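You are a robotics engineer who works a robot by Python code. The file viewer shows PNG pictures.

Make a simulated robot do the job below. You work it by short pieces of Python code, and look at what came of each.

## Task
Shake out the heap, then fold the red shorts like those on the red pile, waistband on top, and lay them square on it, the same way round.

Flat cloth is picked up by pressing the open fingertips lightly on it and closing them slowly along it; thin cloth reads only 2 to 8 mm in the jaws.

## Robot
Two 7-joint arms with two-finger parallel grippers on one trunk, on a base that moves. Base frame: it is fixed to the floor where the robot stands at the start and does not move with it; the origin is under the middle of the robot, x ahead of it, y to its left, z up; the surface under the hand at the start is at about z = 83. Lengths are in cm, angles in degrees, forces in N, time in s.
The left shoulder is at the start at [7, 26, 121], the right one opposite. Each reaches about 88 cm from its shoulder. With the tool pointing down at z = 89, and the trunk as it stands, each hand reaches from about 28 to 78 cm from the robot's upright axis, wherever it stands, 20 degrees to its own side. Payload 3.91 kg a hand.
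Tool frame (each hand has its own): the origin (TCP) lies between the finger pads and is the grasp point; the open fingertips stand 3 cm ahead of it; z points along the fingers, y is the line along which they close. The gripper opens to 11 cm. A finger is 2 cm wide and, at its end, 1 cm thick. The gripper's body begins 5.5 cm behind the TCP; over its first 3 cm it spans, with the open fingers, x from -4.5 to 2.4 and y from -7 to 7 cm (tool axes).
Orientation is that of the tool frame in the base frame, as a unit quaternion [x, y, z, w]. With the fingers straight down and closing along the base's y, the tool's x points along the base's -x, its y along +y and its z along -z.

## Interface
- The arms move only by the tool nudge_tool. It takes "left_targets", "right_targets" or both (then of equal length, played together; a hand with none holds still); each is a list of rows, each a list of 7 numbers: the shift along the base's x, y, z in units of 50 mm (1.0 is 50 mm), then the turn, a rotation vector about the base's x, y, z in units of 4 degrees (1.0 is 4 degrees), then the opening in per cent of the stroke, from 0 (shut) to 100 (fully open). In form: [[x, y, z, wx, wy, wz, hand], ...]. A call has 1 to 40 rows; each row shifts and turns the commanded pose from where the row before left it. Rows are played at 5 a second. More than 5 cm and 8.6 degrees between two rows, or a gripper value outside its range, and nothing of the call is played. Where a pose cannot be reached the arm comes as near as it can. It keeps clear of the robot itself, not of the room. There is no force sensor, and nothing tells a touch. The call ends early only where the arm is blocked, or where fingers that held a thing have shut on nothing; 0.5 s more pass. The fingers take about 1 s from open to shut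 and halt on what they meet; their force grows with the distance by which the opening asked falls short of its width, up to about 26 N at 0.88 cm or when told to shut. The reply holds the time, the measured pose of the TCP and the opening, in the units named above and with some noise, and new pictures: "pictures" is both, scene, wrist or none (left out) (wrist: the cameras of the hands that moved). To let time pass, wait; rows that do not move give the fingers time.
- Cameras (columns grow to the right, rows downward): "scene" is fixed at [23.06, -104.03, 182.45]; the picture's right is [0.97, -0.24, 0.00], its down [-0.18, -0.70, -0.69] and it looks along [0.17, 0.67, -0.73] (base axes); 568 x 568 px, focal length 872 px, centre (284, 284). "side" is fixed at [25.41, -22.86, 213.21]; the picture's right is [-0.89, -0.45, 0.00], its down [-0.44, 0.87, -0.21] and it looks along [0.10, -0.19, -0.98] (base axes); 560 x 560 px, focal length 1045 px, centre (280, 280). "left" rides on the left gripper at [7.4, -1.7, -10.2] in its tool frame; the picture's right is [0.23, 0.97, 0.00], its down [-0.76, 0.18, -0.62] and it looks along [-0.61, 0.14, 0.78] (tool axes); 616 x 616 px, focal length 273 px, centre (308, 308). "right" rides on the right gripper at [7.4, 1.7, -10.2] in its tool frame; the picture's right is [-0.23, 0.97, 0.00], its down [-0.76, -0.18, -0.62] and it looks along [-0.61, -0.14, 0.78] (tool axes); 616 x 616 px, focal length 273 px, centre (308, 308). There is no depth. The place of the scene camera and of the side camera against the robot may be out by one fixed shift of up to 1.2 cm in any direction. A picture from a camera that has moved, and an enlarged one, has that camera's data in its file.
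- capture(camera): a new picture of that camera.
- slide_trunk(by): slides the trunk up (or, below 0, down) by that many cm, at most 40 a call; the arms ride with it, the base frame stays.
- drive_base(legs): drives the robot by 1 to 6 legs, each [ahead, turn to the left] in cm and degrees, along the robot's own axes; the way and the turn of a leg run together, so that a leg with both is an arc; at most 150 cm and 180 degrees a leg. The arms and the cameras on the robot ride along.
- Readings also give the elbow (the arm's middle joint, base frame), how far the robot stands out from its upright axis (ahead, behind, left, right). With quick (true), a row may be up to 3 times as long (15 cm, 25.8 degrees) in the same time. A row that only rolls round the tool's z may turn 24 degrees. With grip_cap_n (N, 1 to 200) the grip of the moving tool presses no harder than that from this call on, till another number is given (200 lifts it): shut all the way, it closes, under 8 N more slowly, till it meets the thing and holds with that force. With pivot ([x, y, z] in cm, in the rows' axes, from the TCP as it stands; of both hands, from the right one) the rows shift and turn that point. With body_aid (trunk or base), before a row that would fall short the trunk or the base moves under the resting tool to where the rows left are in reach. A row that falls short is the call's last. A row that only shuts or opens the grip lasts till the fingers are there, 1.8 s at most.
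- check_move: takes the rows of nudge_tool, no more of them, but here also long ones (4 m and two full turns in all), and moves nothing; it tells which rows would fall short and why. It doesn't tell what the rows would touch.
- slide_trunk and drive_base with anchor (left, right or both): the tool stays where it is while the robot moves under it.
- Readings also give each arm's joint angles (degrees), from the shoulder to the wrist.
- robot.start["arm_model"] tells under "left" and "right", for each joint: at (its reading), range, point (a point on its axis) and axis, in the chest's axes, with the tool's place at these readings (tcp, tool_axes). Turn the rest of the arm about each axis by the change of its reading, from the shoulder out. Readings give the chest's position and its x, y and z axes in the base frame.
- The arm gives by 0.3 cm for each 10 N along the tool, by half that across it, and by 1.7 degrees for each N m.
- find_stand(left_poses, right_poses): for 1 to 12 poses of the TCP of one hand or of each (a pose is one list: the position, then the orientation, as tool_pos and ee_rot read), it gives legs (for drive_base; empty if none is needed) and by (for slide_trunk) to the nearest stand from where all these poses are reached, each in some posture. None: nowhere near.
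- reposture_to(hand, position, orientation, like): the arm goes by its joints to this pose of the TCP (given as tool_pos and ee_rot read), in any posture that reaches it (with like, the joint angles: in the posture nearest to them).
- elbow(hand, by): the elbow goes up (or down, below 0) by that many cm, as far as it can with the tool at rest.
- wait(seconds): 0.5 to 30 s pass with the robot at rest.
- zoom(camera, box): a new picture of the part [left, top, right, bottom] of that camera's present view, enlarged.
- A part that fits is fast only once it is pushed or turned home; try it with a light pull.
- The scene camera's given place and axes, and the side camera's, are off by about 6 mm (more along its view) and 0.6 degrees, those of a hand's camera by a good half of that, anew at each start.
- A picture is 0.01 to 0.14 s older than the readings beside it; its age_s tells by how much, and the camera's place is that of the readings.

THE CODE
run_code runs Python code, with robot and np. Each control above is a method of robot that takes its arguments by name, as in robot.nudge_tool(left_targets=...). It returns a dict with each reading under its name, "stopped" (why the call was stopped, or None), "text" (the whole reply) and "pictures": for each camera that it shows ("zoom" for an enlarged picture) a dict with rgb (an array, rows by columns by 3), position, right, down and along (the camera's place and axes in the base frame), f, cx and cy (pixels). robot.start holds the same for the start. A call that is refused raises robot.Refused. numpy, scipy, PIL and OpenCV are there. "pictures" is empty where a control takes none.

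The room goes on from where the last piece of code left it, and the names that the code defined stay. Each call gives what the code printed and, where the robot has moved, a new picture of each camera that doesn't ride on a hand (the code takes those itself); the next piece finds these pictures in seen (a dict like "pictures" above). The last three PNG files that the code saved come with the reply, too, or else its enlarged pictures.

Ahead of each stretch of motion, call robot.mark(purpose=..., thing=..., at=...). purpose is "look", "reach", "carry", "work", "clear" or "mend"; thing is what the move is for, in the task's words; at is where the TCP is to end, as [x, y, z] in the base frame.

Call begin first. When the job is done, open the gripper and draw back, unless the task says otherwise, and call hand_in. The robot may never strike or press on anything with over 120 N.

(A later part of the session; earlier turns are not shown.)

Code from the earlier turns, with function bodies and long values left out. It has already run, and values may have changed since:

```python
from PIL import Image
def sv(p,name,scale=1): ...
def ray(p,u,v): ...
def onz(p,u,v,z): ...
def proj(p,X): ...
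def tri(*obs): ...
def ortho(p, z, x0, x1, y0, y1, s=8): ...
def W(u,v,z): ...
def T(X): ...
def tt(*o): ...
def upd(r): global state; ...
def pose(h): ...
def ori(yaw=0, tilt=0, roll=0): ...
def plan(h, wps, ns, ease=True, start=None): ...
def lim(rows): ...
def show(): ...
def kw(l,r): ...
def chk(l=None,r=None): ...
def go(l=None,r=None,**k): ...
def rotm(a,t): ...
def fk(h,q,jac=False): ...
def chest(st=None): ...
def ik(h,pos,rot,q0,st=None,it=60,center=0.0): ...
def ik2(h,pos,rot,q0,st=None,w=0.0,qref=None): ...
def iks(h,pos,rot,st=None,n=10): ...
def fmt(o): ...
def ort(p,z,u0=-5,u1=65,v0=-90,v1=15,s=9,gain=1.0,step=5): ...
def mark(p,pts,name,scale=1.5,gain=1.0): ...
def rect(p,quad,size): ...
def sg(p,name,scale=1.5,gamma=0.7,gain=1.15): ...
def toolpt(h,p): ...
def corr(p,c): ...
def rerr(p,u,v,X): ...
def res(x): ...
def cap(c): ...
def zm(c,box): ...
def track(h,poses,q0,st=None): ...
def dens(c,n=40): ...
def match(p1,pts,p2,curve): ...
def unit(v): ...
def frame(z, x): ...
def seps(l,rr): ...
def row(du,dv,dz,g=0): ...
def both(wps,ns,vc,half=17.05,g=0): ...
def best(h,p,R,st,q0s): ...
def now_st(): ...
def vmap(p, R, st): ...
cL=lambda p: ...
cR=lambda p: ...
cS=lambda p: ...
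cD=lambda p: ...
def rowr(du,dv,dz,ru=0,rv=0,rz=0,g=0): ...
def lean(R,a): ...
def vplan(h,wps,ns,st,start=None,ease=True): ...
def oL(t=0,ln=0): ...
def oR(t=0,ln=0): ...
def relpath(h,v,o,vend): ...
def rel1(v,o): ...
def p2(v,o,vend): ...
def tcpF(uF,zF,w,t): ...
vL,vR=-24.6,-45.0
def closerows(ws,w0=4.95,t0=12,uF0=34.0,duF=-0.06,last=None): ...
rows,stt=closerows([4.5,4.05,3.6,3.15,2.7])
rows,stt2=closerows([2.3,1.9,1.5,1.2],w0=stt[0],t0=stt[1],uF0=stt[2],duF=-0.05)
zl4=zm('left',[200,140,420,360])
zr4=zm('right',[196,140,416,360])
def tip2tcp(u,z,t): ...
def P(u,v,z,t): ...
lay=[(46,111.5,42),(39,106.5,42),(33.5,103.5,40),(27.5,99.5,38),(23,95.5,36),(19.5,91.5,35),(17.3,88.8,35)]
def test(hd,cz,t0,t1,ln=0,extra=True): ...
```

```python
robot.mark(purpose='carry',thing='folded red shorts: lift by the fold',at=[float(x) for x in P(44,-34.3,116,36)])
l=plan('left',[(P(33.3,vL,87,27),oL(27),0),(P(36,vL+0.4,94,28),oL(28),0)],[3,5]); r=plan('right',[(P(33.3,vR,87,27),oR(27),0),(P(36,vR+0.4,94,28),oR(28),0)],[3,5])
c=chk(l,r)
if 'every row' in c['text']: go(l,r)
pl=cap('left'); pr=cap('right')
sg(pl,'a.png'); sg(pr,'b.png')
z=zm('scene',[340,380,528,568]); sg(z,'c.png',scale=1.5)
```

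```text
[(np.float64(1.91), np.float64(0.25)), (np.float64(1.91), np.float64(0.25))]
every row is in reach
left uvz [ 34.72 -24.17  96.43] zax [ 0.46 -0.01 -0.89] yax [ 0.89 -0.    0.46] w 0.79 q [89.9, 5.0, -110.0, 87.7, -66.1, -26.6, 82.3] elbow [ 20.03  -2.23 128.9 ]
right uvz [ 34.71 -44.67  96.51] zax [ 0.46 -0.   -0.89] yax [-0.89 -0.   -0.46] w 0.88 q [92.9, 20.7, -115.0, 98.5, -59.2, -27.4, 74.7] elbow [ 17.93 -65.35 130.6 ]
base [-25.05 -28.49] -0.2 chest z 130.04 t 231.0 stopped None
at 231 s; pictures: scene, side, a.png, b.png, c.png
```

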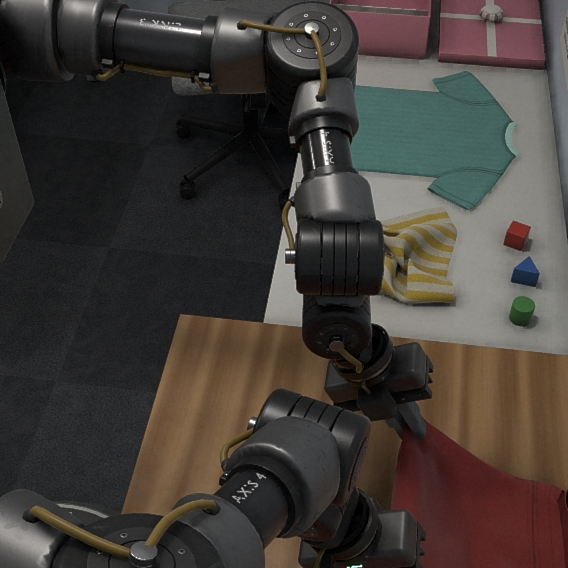

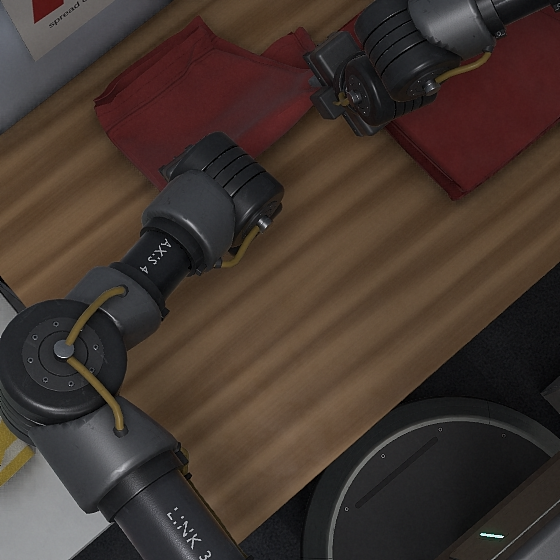

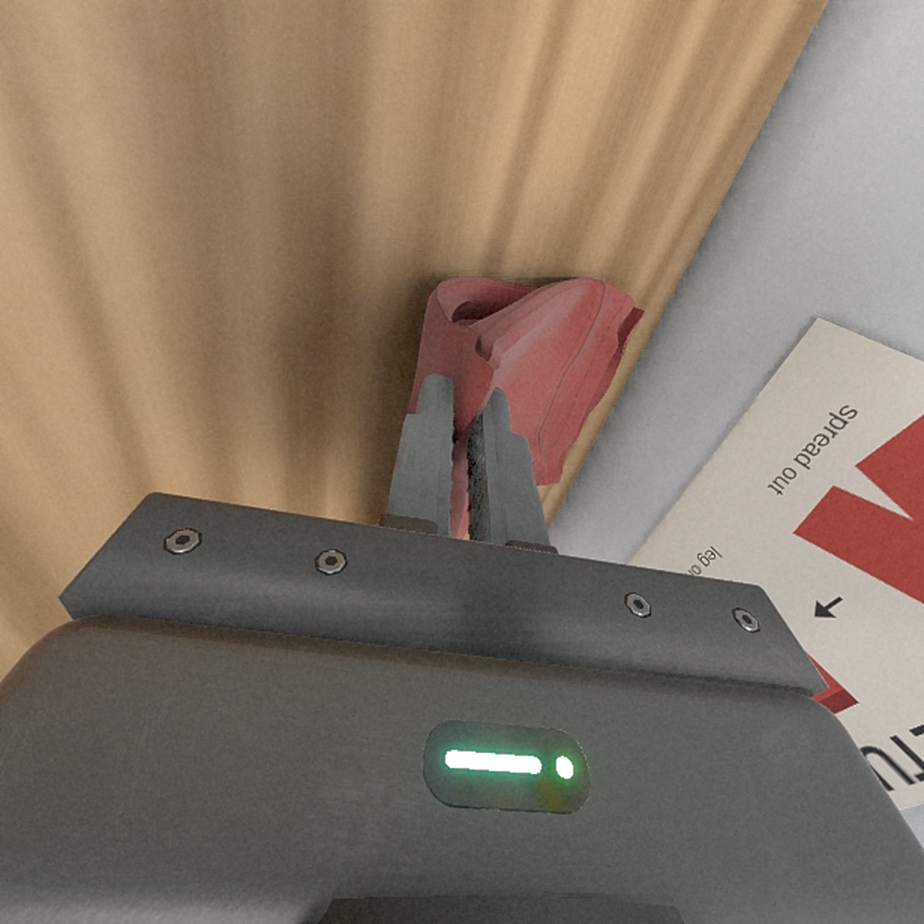

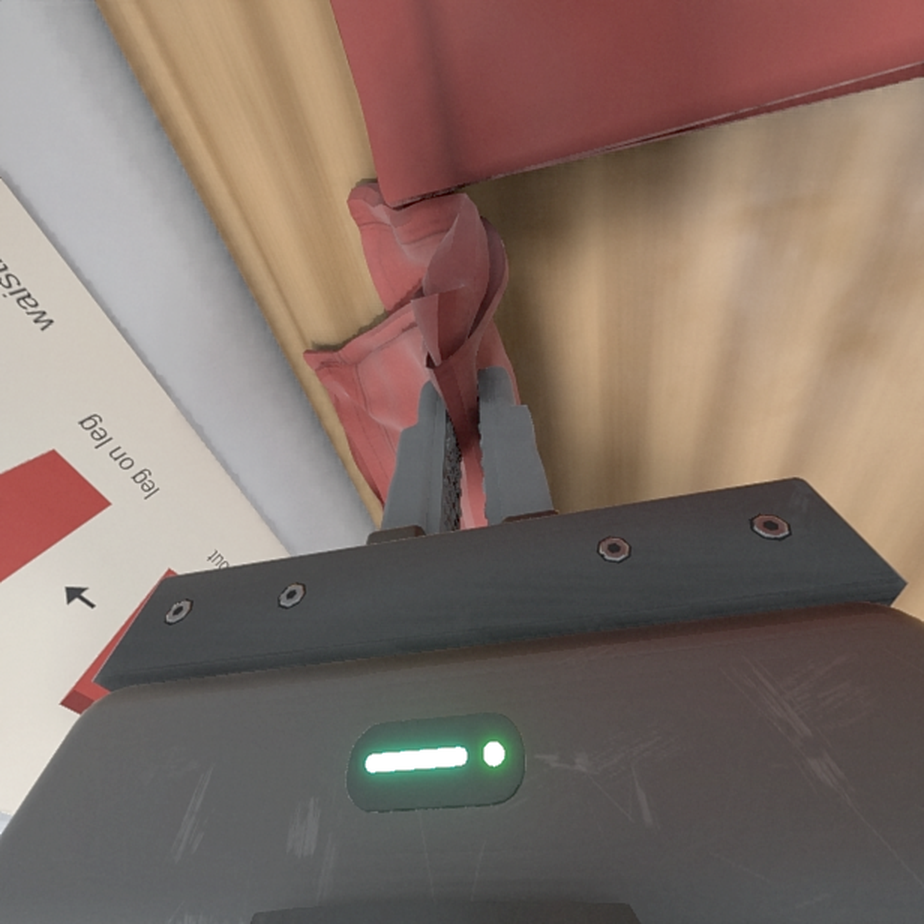

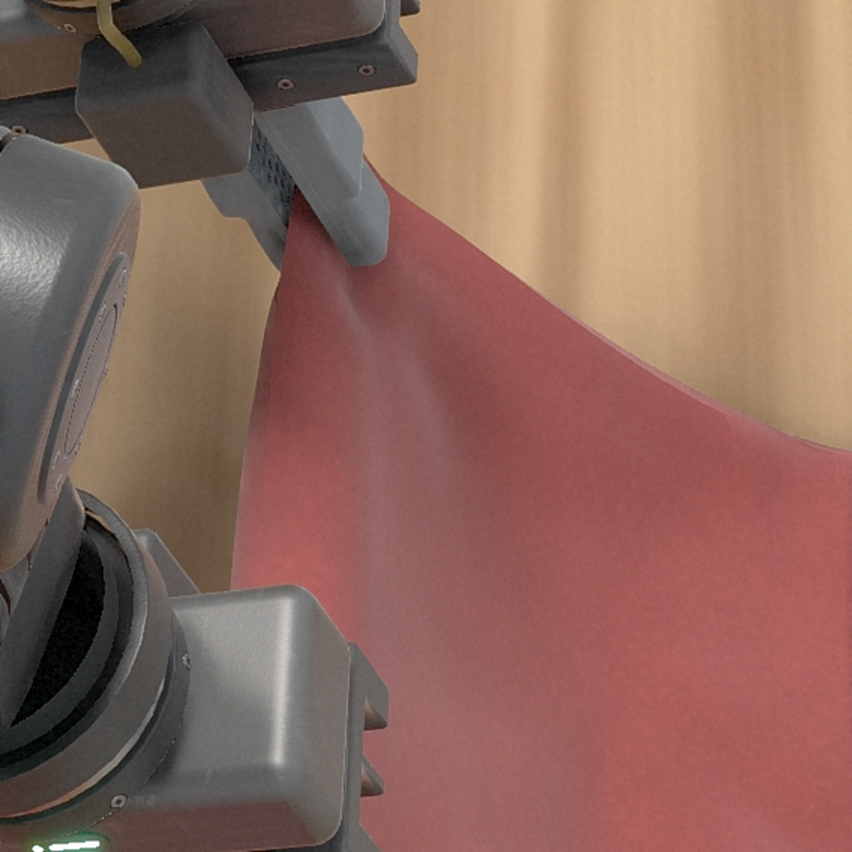

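```python
zl4=zm('left',[245,160,425,340]); zr4=zm('right',[195,110,395,310])
sg(zl4,'a.png',scale=1.5,gamma=0.8,gain=1.2); sg(zr4,'b.png',scale=1.5,gamma=0.8,gain=1.2)
z=zm('side',[80,0,360,280]); sg(z,'c.png',scale=1.7)
```

```text
at 231 s; pictures: a.png, b.png, c.png
```

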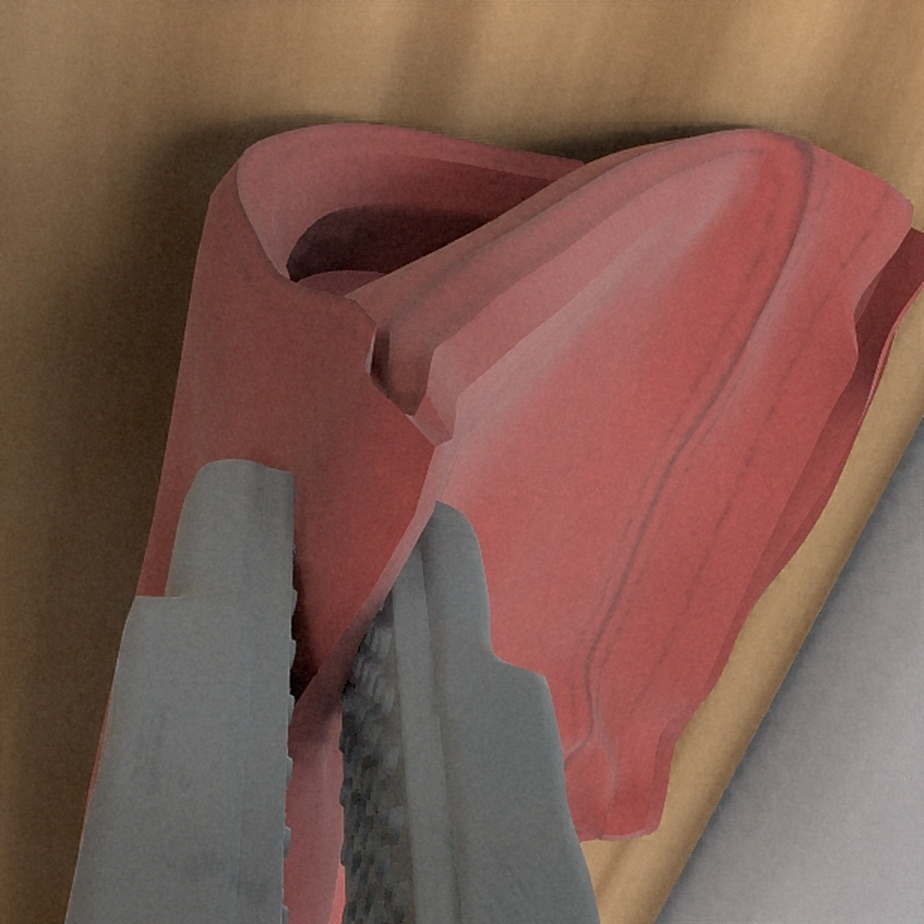

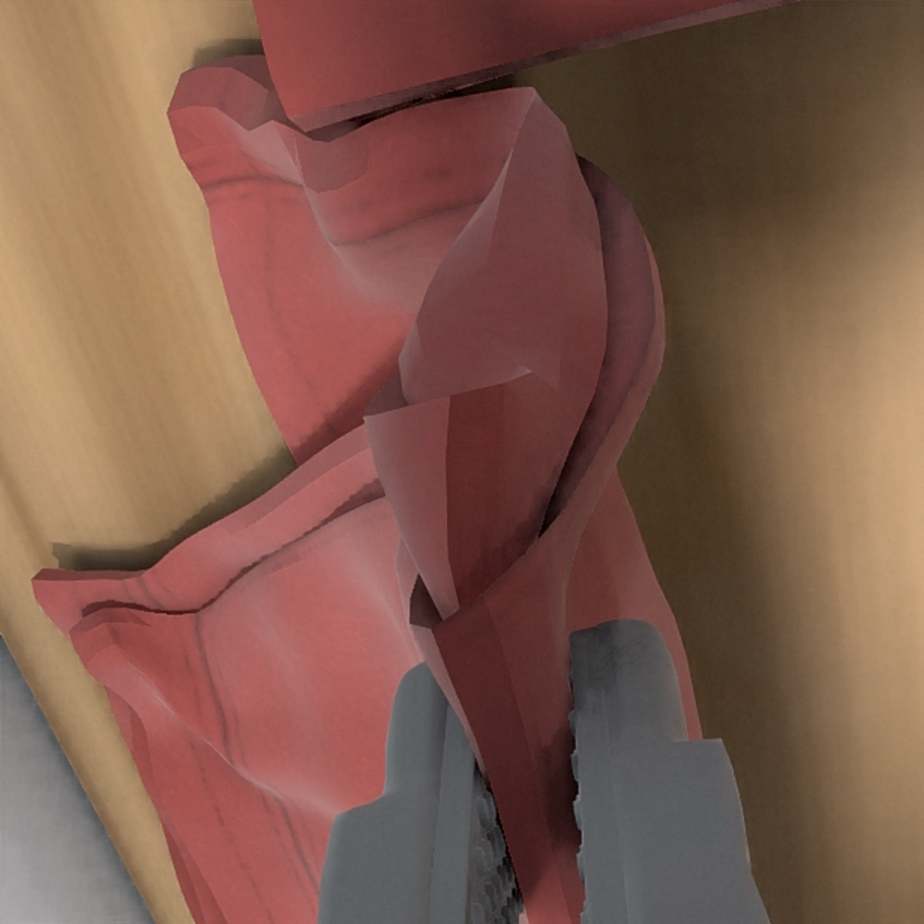

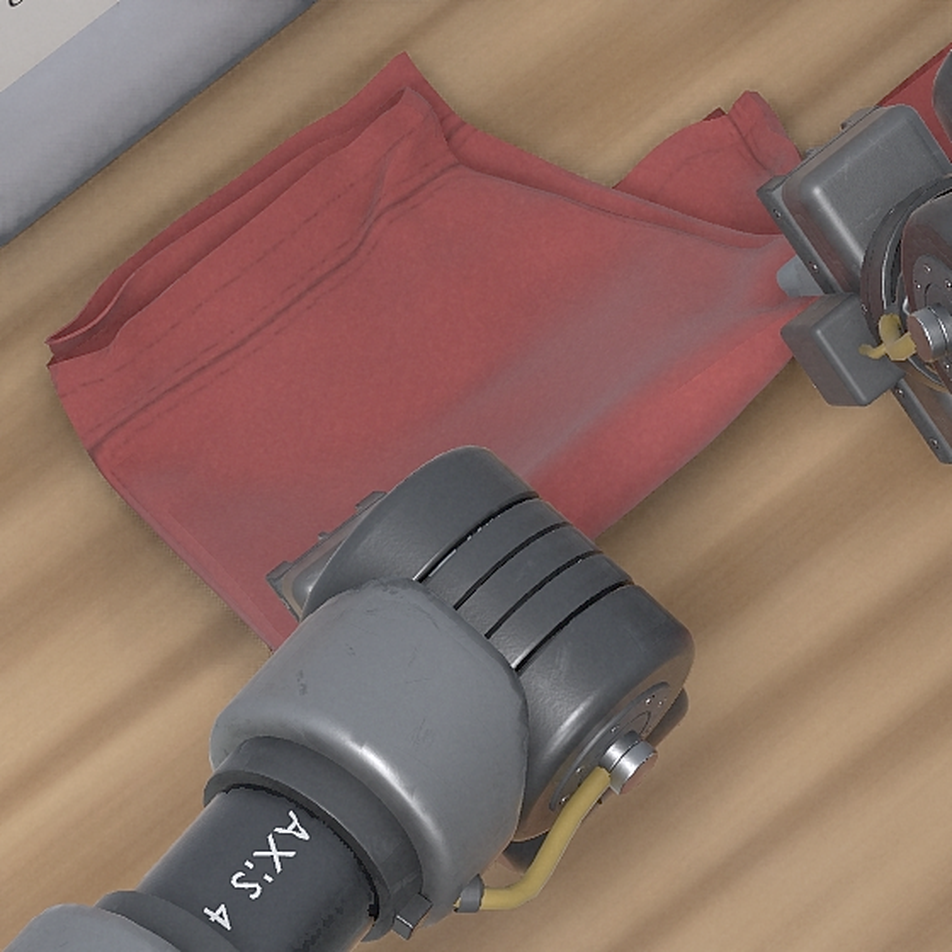

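```python
robot.mark(purpose='carry',thing='folded red shorts: turn toward the red pile',at=[float(x) for x in W(34.7,-34.4,96.5)])
res=robot.drive_base(legs=[[0,-28]],anchor='both'); upd(res); print(res['stopped']); show()
```

```text
None
left uvz [ 34.68 -24.2   96.36] zax [ 0.46 -0.01 -0.89] yax [ 0.89 -0.    0.46] w 0.79 q [92.1, 39.3, -115.4, 118.9, -76.5, -36.4, 109.1] elbow [ 31.11  -4.41 129.9 ]
right uvz [ 34.72 -44.63  96.54] zax [ 0.46 -0.   -0.89] yax [-0.89  0.   -0.46] w 0.88 q [89.2, -16.9, -113.8, 60.4, -51.8, -11.0, 51.0] elbow [  6.17 -59.33 128.3 ]
base [-24.87 -28.27] -28.8 chest z 130.09 t 236.0 stopped None
at 236 s; pictures: scene, side
```

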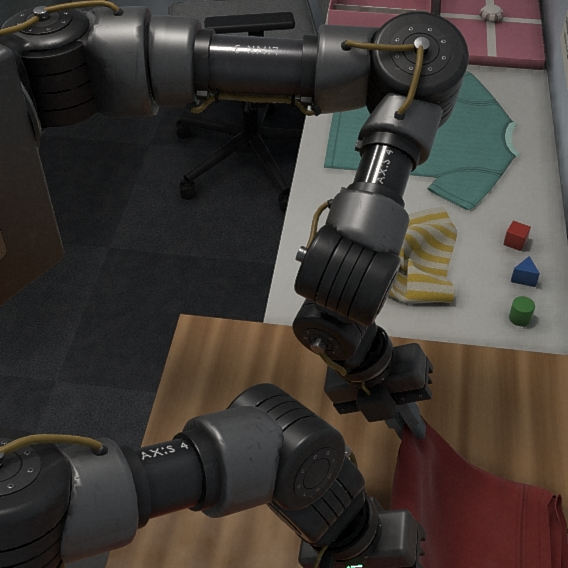

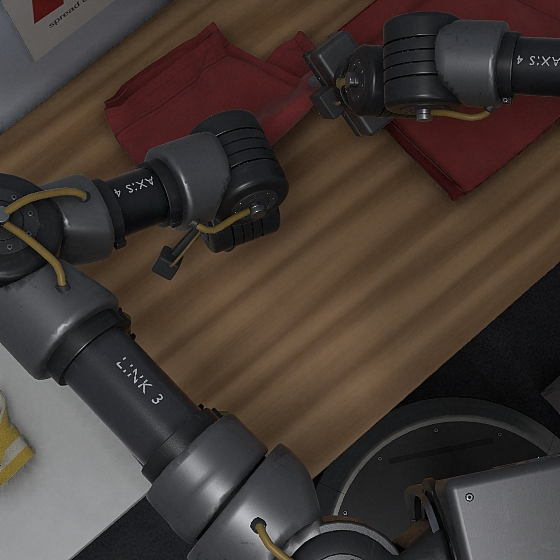

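```python
dv=-28.8
def carry(v,o):
    return [(P(41.5,v+0.6,102,32),o(32),0),(P(45,v+0.6,111,37),o(37),0),(P(45.5,v-4,116.5,40),o(40),0),(P(45.8,v+dv*0.6,117,40),o(40),0),(P(46,v+dv,115.5,40),o(40),0)]
ns=[5,5,5,6,7]
l=plan('left',carry(vL,oL),ns); r=plan('right',carry(vR,oR),ns)
c=chk(l,r)
ts=np.linspace(40,24,7)
l2=plan('left',[(P(45.5,vL,116,40),oL(40),0),(P(46,vL+dv,115.5,40),oL(40),0)]+[(P(u,vL+dv,z,t),oL(t),0) for (u,z,_),t in zip(lay,ts)]+[(P(12,vL+dv,90,24),oL(24),0)],[7,8]+[3]*8)
r2=plan('right',[(P(45.5,vR,116,40),oR(40),0),(P(46,vR+dv,115.5,40),oR(40),0)]+[(P(u,vR+dv,z,t),oR(t),0) for (u,z,_),t in zip(lay,ts)]+[(P(12,vR+dv,90,24),oR(24),0)],[7,8]+[3]*8)
c2=chk(l2,r2)
if 'every row' in c['text'] and 'every row' in c2['text']:
    robot.mark(purpose='carry',thing='folded red shorts to above the red pile',at=[float(x) for x in P(46,-63.6,115.5,40)])
    go(l,r)
    pl=cap('left'); pr=cap('right')
    sg(pl,'a.png'); sg(pr,'b.png')
```

```text
[(np.float64(2.68), np.float64(1.06)), (np.float64(2.68), np.float64(1.06))]
every row is in reach
[(np.float64(5.33), np.float64(1.84)), (np.float64(5.34), np.float64(1.85))]
every row is in reach
left uvz [ 44.05 -53.34 117.87] zax [ 0.64 -0.   -0.77] yax [ 0.77 -0.    0.64] w 0.79 q [113.7, -6.2, -125.6, 60.2, -71.0, -0.7, 93.9] elbow [ 20.94 -31.26 143.4 ]
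right uvz [ 44.05 -73.77 117.91] zax [ 0.64  0.   -0.77] yax [-0.77  0.   -0.64] w 0.86 q [101.2, -2.6, -111.1, 27.0, -47.6, 19.2, 15.4] elbow [  3.48 -68.23 136.2 ]
base [-24.87 -28.27] -28.8 chest z 130.02 t 243.0 stopped None
at 243 s; pictures: scene, side, a.png, b.png
```

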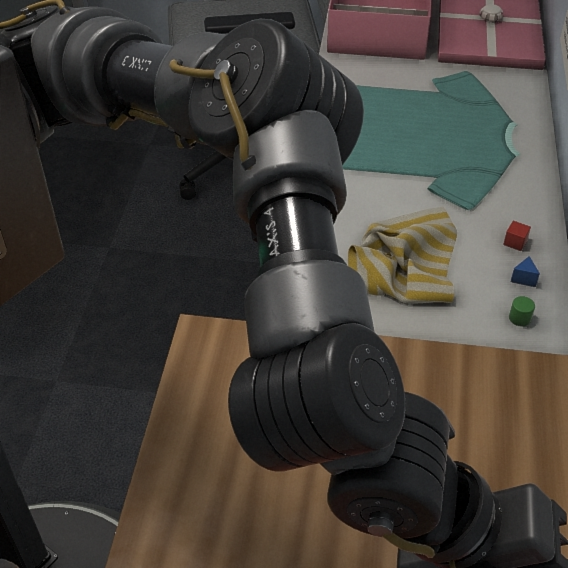

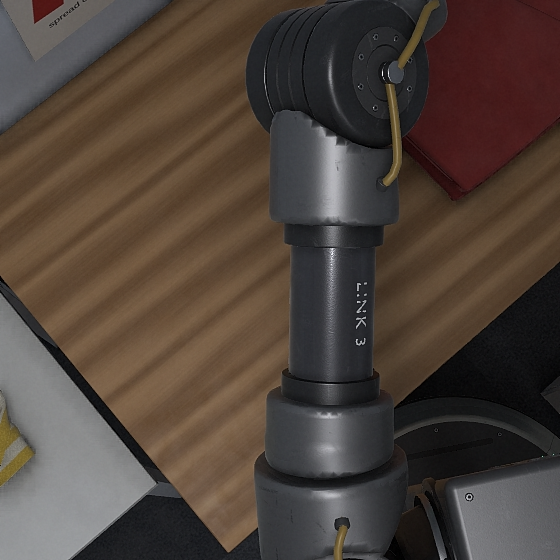

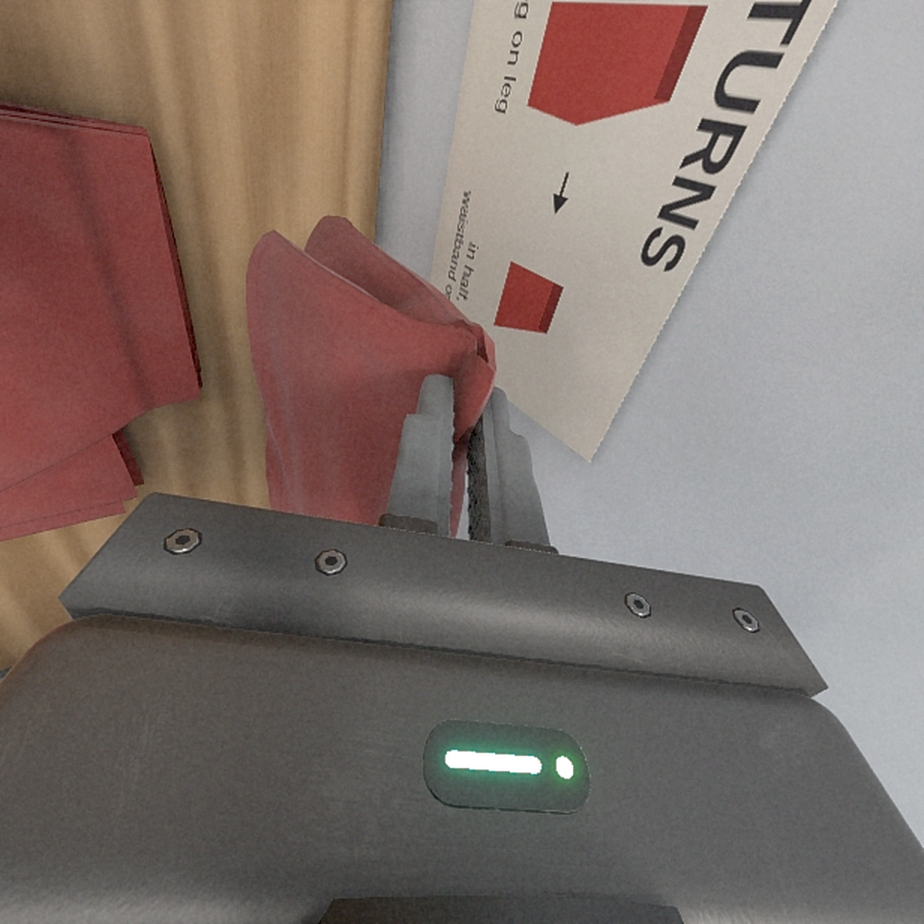

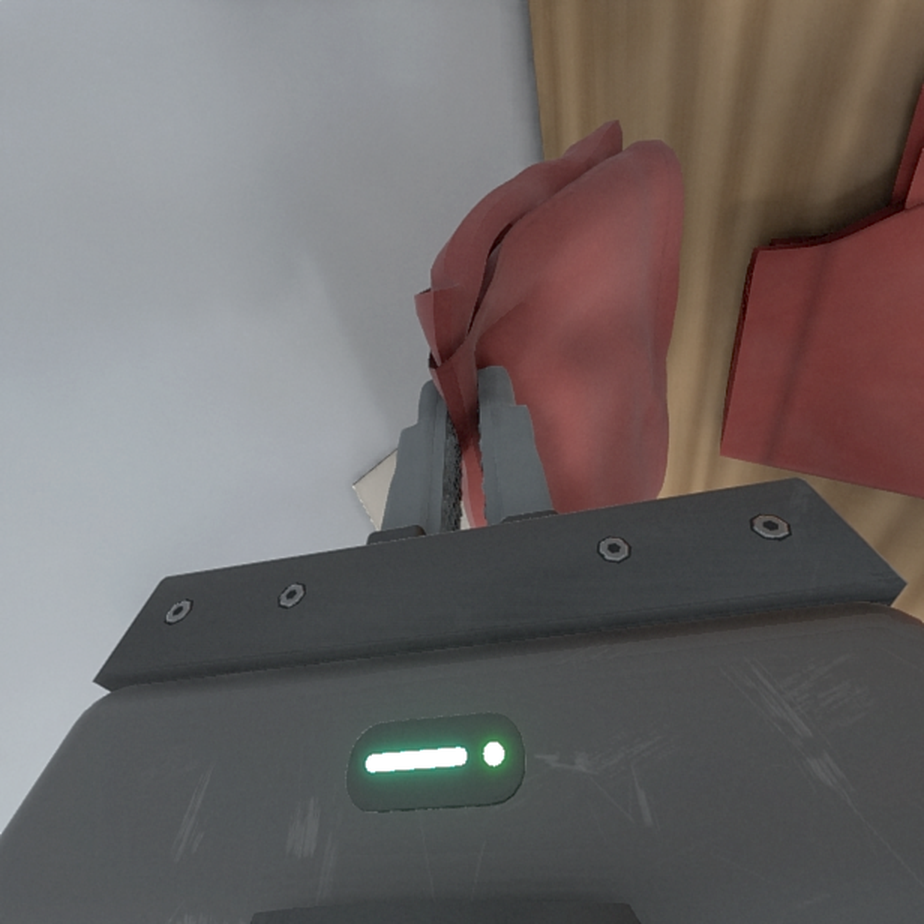

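```python
print('far-left',tt((pl,147/1.5,134/1.5),(pr,721/1.5,455/1.5)))
print('far-right waist',tt((pl,197/1.5,387/1.5),(pr,757/1.5,251/1.5)))
for n,p,u,v in [('L fl',pl,147,134),('R fl',pr,721,455),('L fr',pl,197,387),('R fr',pr,757,251)]: print(n,T(onz(p,u/1.5,v/1.5,87.3)))
pl5=cap('left'); pr5=cap('right')
zl4=zm('left',[0,50,340,390]); zr4=zm('right',[276,40,616,380])
sg(zl4,'a.png',scale=1.6,gamma=0.8,gain=1.2); sg(zr4,'b.png',scale=1.6,gamma=0.8,gain=1.2)
```

```text
far-left (array([ 42.45, -50.2 ,  86.81]), [0.02, 0.02])
far-right waist (array([ 42.83, -69.23,  85.68]), [0.12, 0.12])
L fl [ 42.39 -50.15  87.3 ]
R fl [ 42.35 -50.61  87.3 ]
L fr [ 42.44 -68.25  87.3 ]
R fr [ 42.67 -69.72  87.3 ]
at 247 s; pictures: a.png, b.png
```

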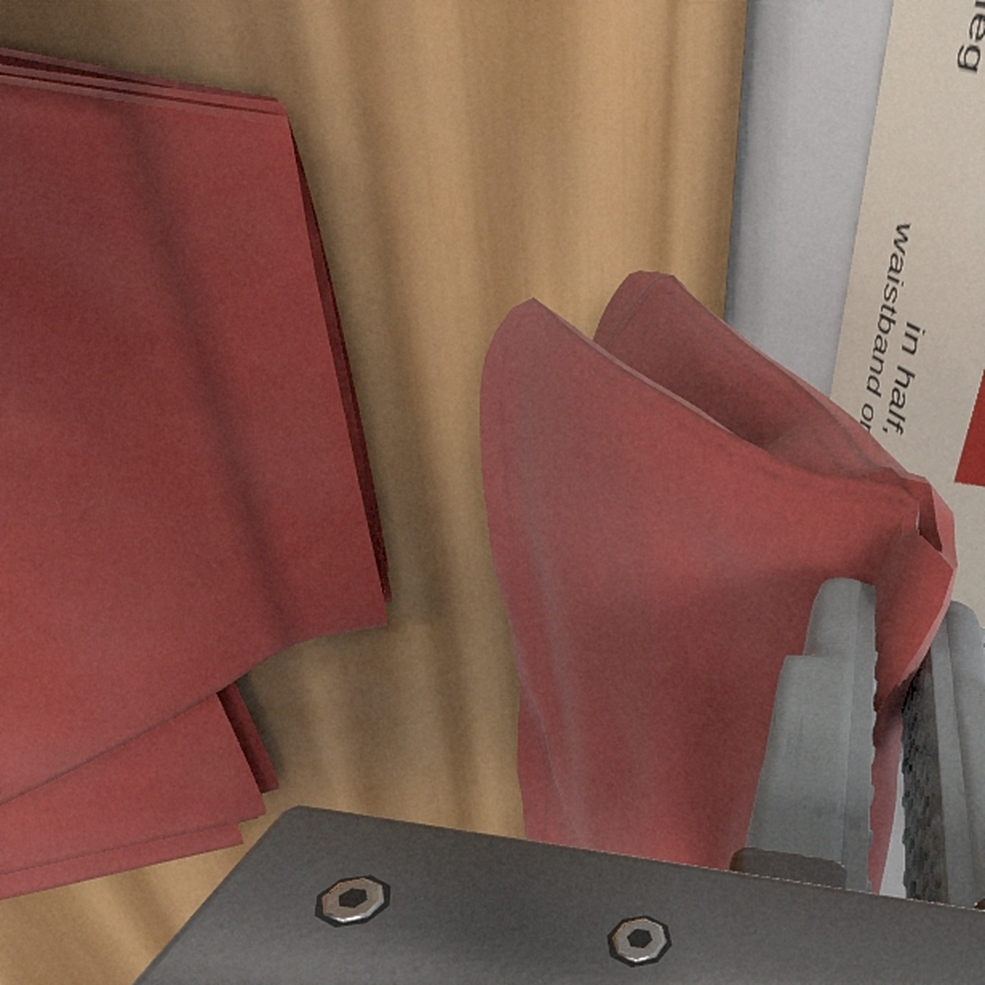

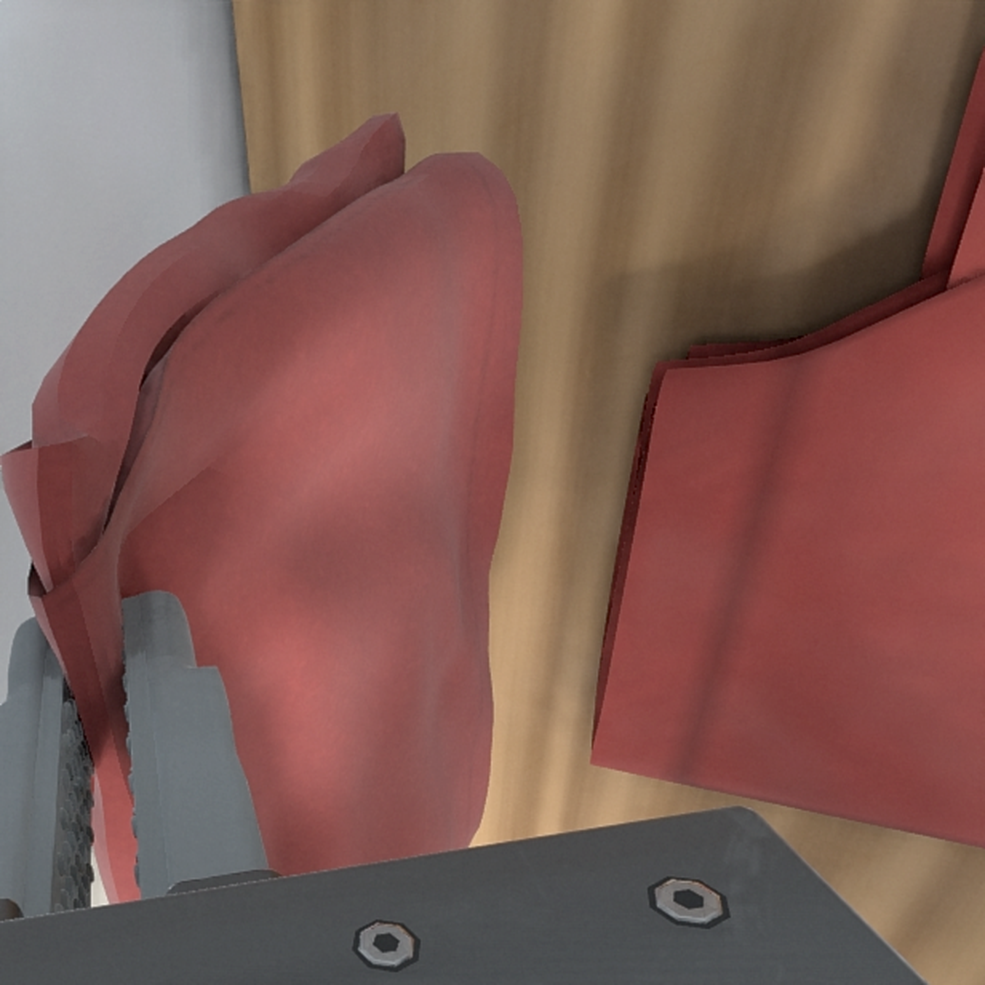

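```python
for n,p,u,v in [('hem L',zl4,490,345),('hem mid',zl4,520,780),('waist L',zl4,610,300),('hem R outer',zr4,505,185),('hem R inner',zr4,400,120),('hem R mid',zr4,490,690),('hem R far left',zr4,478,835)]:
    print(n,[np.round(T(onz(p,u/1.6,v/1.6,z)),1).tolist() for z in (98,96,94,91)])
print(T(zl4['position']),T(zr4['position']))
```

```text
hem L [[44.7, -53.7, 98.0], [45.3, -54.3, 96.0], [45.9, -54.9, 94.0], [46.9, -55.8, 91.0]]
hem mid [[44.5, -71.2, 98.0], [45.1, -73.2, 96.0], [45.7, -75.1, 94.0], [46.7, -77.9, 91.0]]
waist L [[48.4, -52.2, 98.0], [49.3, -52.7, 96.0], [50.2, -53.2, 94.0], [51.6, -53.9, 91.0]]
hem R outer [[45.2, -77.7, 98.0], [45.9, -77.5, 96.0], [46.6, -77.2, 94.0], [47.5, -76.8, 91.0]]
hem R inner [[48.1, -79.6, 98.0], [48.9, -79.5, 96.0], [49.8, -79.4, 94.0], [51.1, -79.2, 91.0]]
hem R mid [[44.4, -61.7, 98.0], [45.0, -60.3, 96.0], [45.7, -58.8, 94.0], [46.6, -56.6, 91.0]]
hem R far left [[44.4, -54.0, 98.0], [45.0, -52.0, 96.0], [45.6, -49.9, 94.0], [46.5, -46.9, 91.0]]
[ 36.17 -45.83 124.71] [ 36.35 -81.13 124.67]
at 247 s; pictures: none, as the robot has not moved
```

```python
dv=-28.7
lay1=[(44,110.5,40),(39.8,105.6,38),(33,103,35),(27,99,32)]
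l=plan('left',[(P(u,vL+dv,z,t),oL(t),0) for u,z,t in lay1],[3,3,3,4]); r=plan('right',[(P(u,vR+dv,z,t),oR(t),0) for u,z,t in lay1],[3,3,3,4])
c=chk(l,r)
if 'every row' in c['text']:
    robot.mark(purpose='carry',thing='lay the folded red shorts on the red pile',at=[float(x) for x in P(17.6,-63.5,89,24)])
    go(l,r)
    pl=cap('left'); pr=cap('right')
    sg(pl,'a.png'); sg(pr,'b.png')
```

```text
[(np.float64(2.88), np.float64(1.13)), (np.float64(2.88), np.float64(1.13))]
every row is in reach
left uvz [ 25.39 -53.39 101.54] zax [ 0.53 -0.   -0.85] yax [0.85 0.   0.53] w 0.79 q [103.3, -13.2, -122.5, 87.3, -75.3, -10.6, 129.3] elbow [ 19.44 -35.61 136.8 ]
right uvz [ 25.4  -73.72 101.49] zax [ 0.53 -0.   -0.84] yax [-0.84 -0.   -0.53] w 0.86 q [93.5, 28.5, -108.9, 90.5, -45.3, -14.8, 30.6] elbow [ -8.4  -84.59 131.2 ]
base [-24.87 -28.27] -28.8 chest z 130.13 t 250.7 stopped None
at 251 s; pictures: scene, side, a.png, b.png
```

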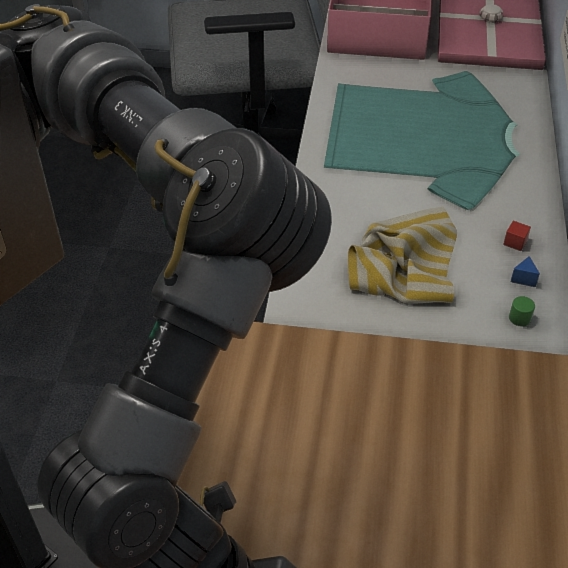

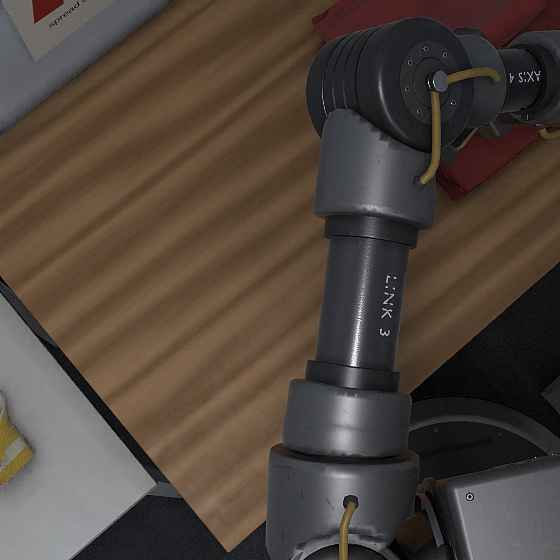

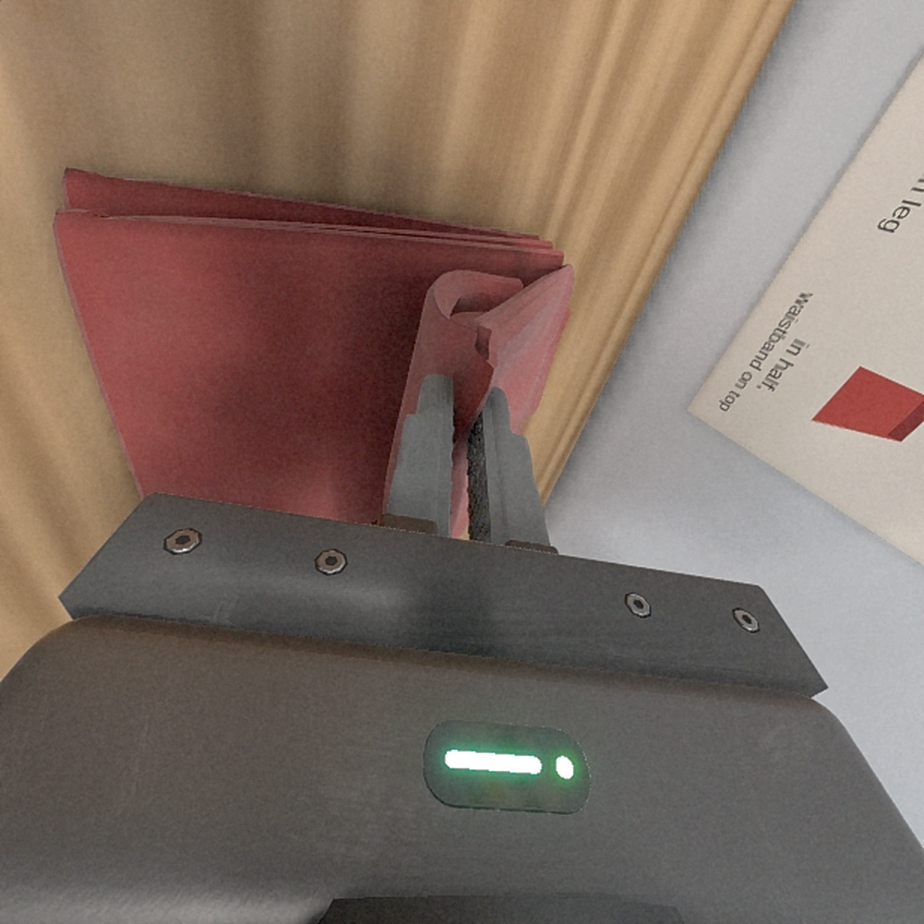

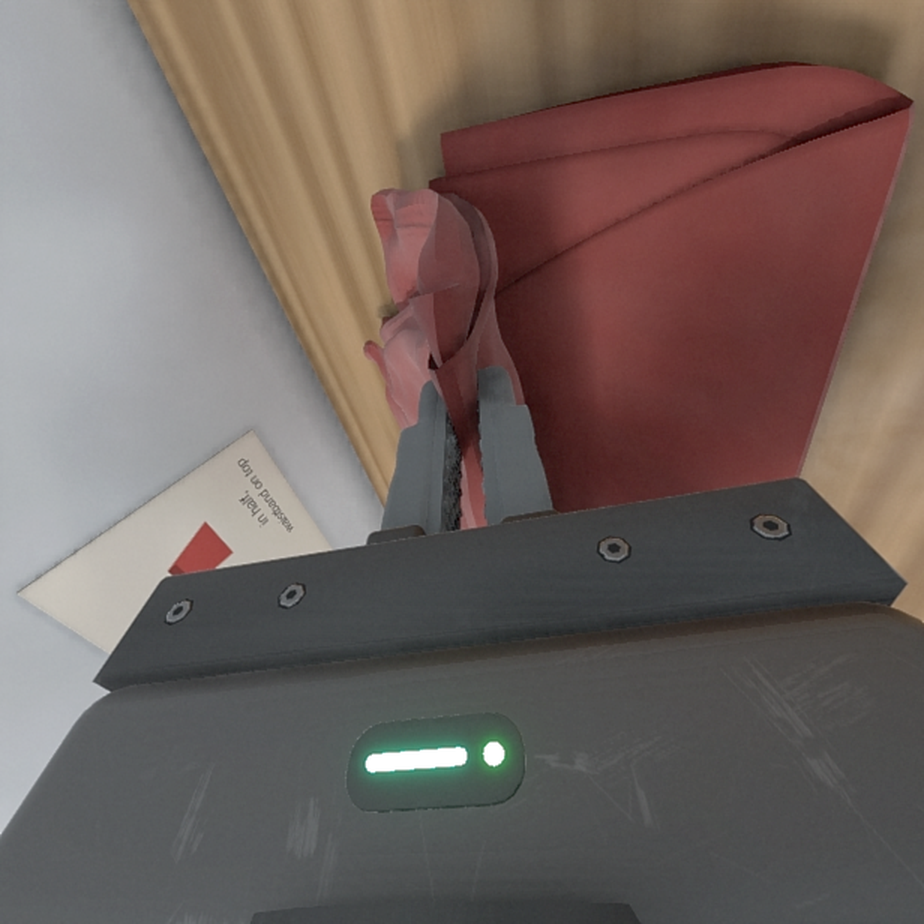

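```python
zl4=zm('left',[250,130,410,290]); zr4=zm('right',[210,100,390,280])
sg(zl4,'a.png',scale=1.5,gamma=0.8,gain=1.2); sg(zr4,'b.png',scale=1.5,gamma=0.8,gain=1.2)
A=ort(pl,87.2,10,50,-66,-44,s=20,gain=1.4,step=2); B=ort(pr,87.2,10,50,-86,-62,s=20,gain=1.4,step=2)
Image.fromarray(np.hstack([A,B])).save('c.png')
for n,p,u,v in [('near-left',pl,55,213),('far-left',pl,563,255),('near-right',pr,912,103),('near edge',pr,800,478),('near edge L',pl,143,495)]: print(n,T(onz(p,u/1.5,v/1.5,87.2)))
```

```text
near-left [ 15.88 -51.38  87.2 ]
far-left [ 42.26 -50.5   87.2 ]
near-right [ 16.04 -78.54  87.2 ]
near edge [ 15.44 -62.63  87.2 ]
near edge L [ 15.67 -65.78  87.2 ]
at 251 s; pictures: a.png, b.png, c.png
```

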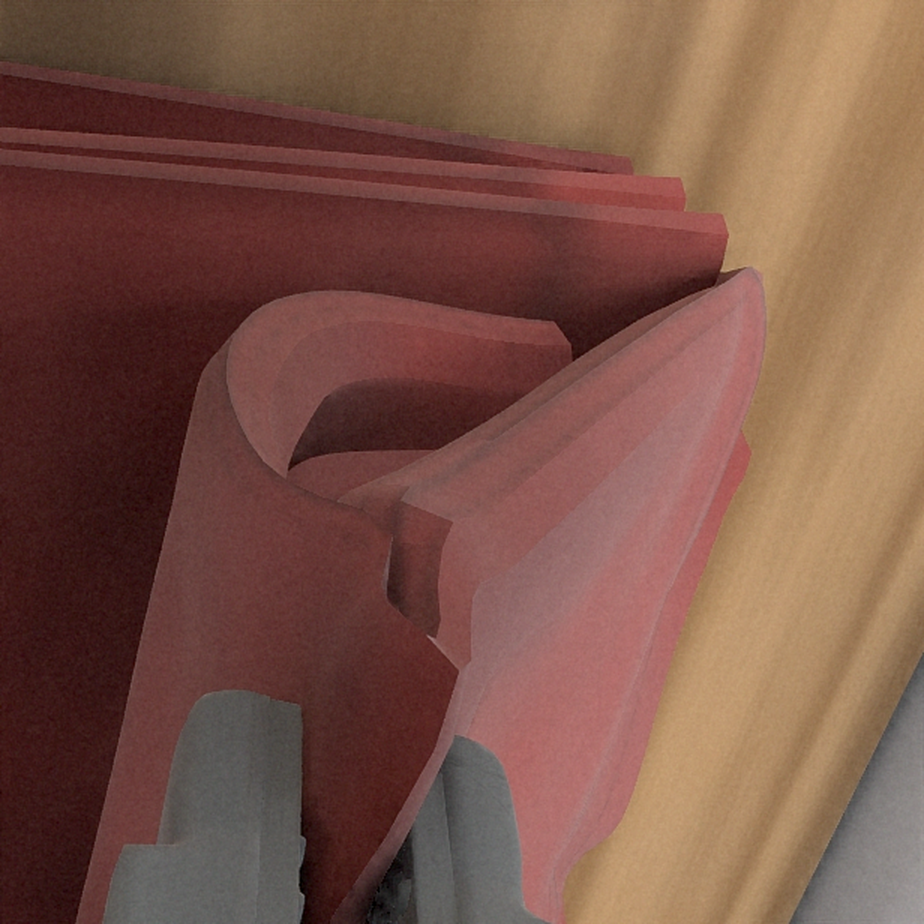

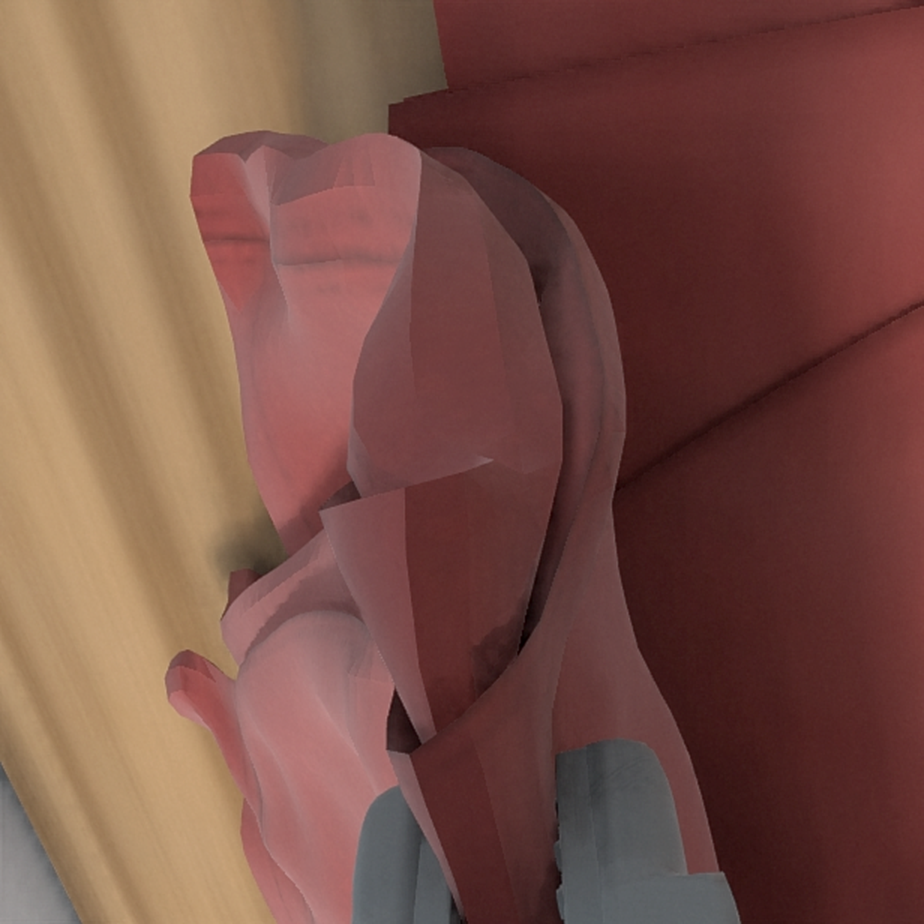

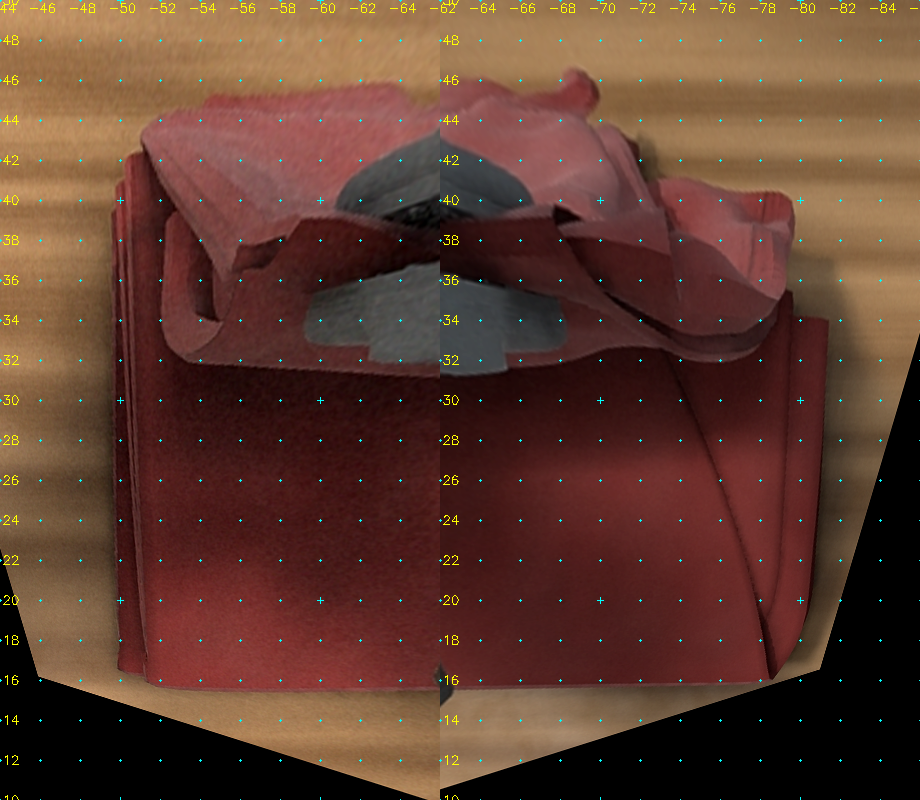

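```python
lay2=[(22.8,95.2,29),(20,91.8,27)]
l=plan('left',[(P(u,vL+dv,z,t),oL(t),0) for u,z,t in lay2],[4,4]); r=plan('right',[(P(u,vR+dv-0.1,z,t),oR(t),0) for u,z,t in lay2],[4,4])
c=chk(l,r)
if 'every row' in c['text']:
    go(l,r)
    pl=cap('left'); pr=cap('right')
    sg(pl,'a.png'); sg(pr,'b.png')
    A=ort(pl,88,10,50,-66,-44,s=20,gain=1.4,step=2); B=ort(pr,88,10,50,-86,-62,s=20,gain=1.4,step=2)
    Image.fromarray(np.hstack([A,B])).save('c.png')
```

```text
[(np.float64(1.68), np.float64(0.94)), (np.float64(1.67), np.float64(1.03))]
every row is in reach
left uvz [ 18.6  -53.25  94.5 ] zax [ 0.46  0.   -0.89] yax [0.89 0.   0.46] w 0.79 q [94.7, -17.5, -122.9, 88.0, -75.3, -14.0, 136.1] elbow [ 17.89 -37.81 131.3 ]
right uvz [ 18.57 -73.81  94.53] zax [ 0.45  0.   -0.89] yax [-0.89 -0.   -0.45] w 0.86 q [87.6, 33.3, -111.2, 97.4, -44.9, -19.5, 30.0] elbow [-11.09 -86.41 127.6 ]
base [-24.87 -28.27] -28.8 chest z 130.13 t 252.9 stopped None
at 253 s; pictures: scene, side, a.png, b.png, c.png
```

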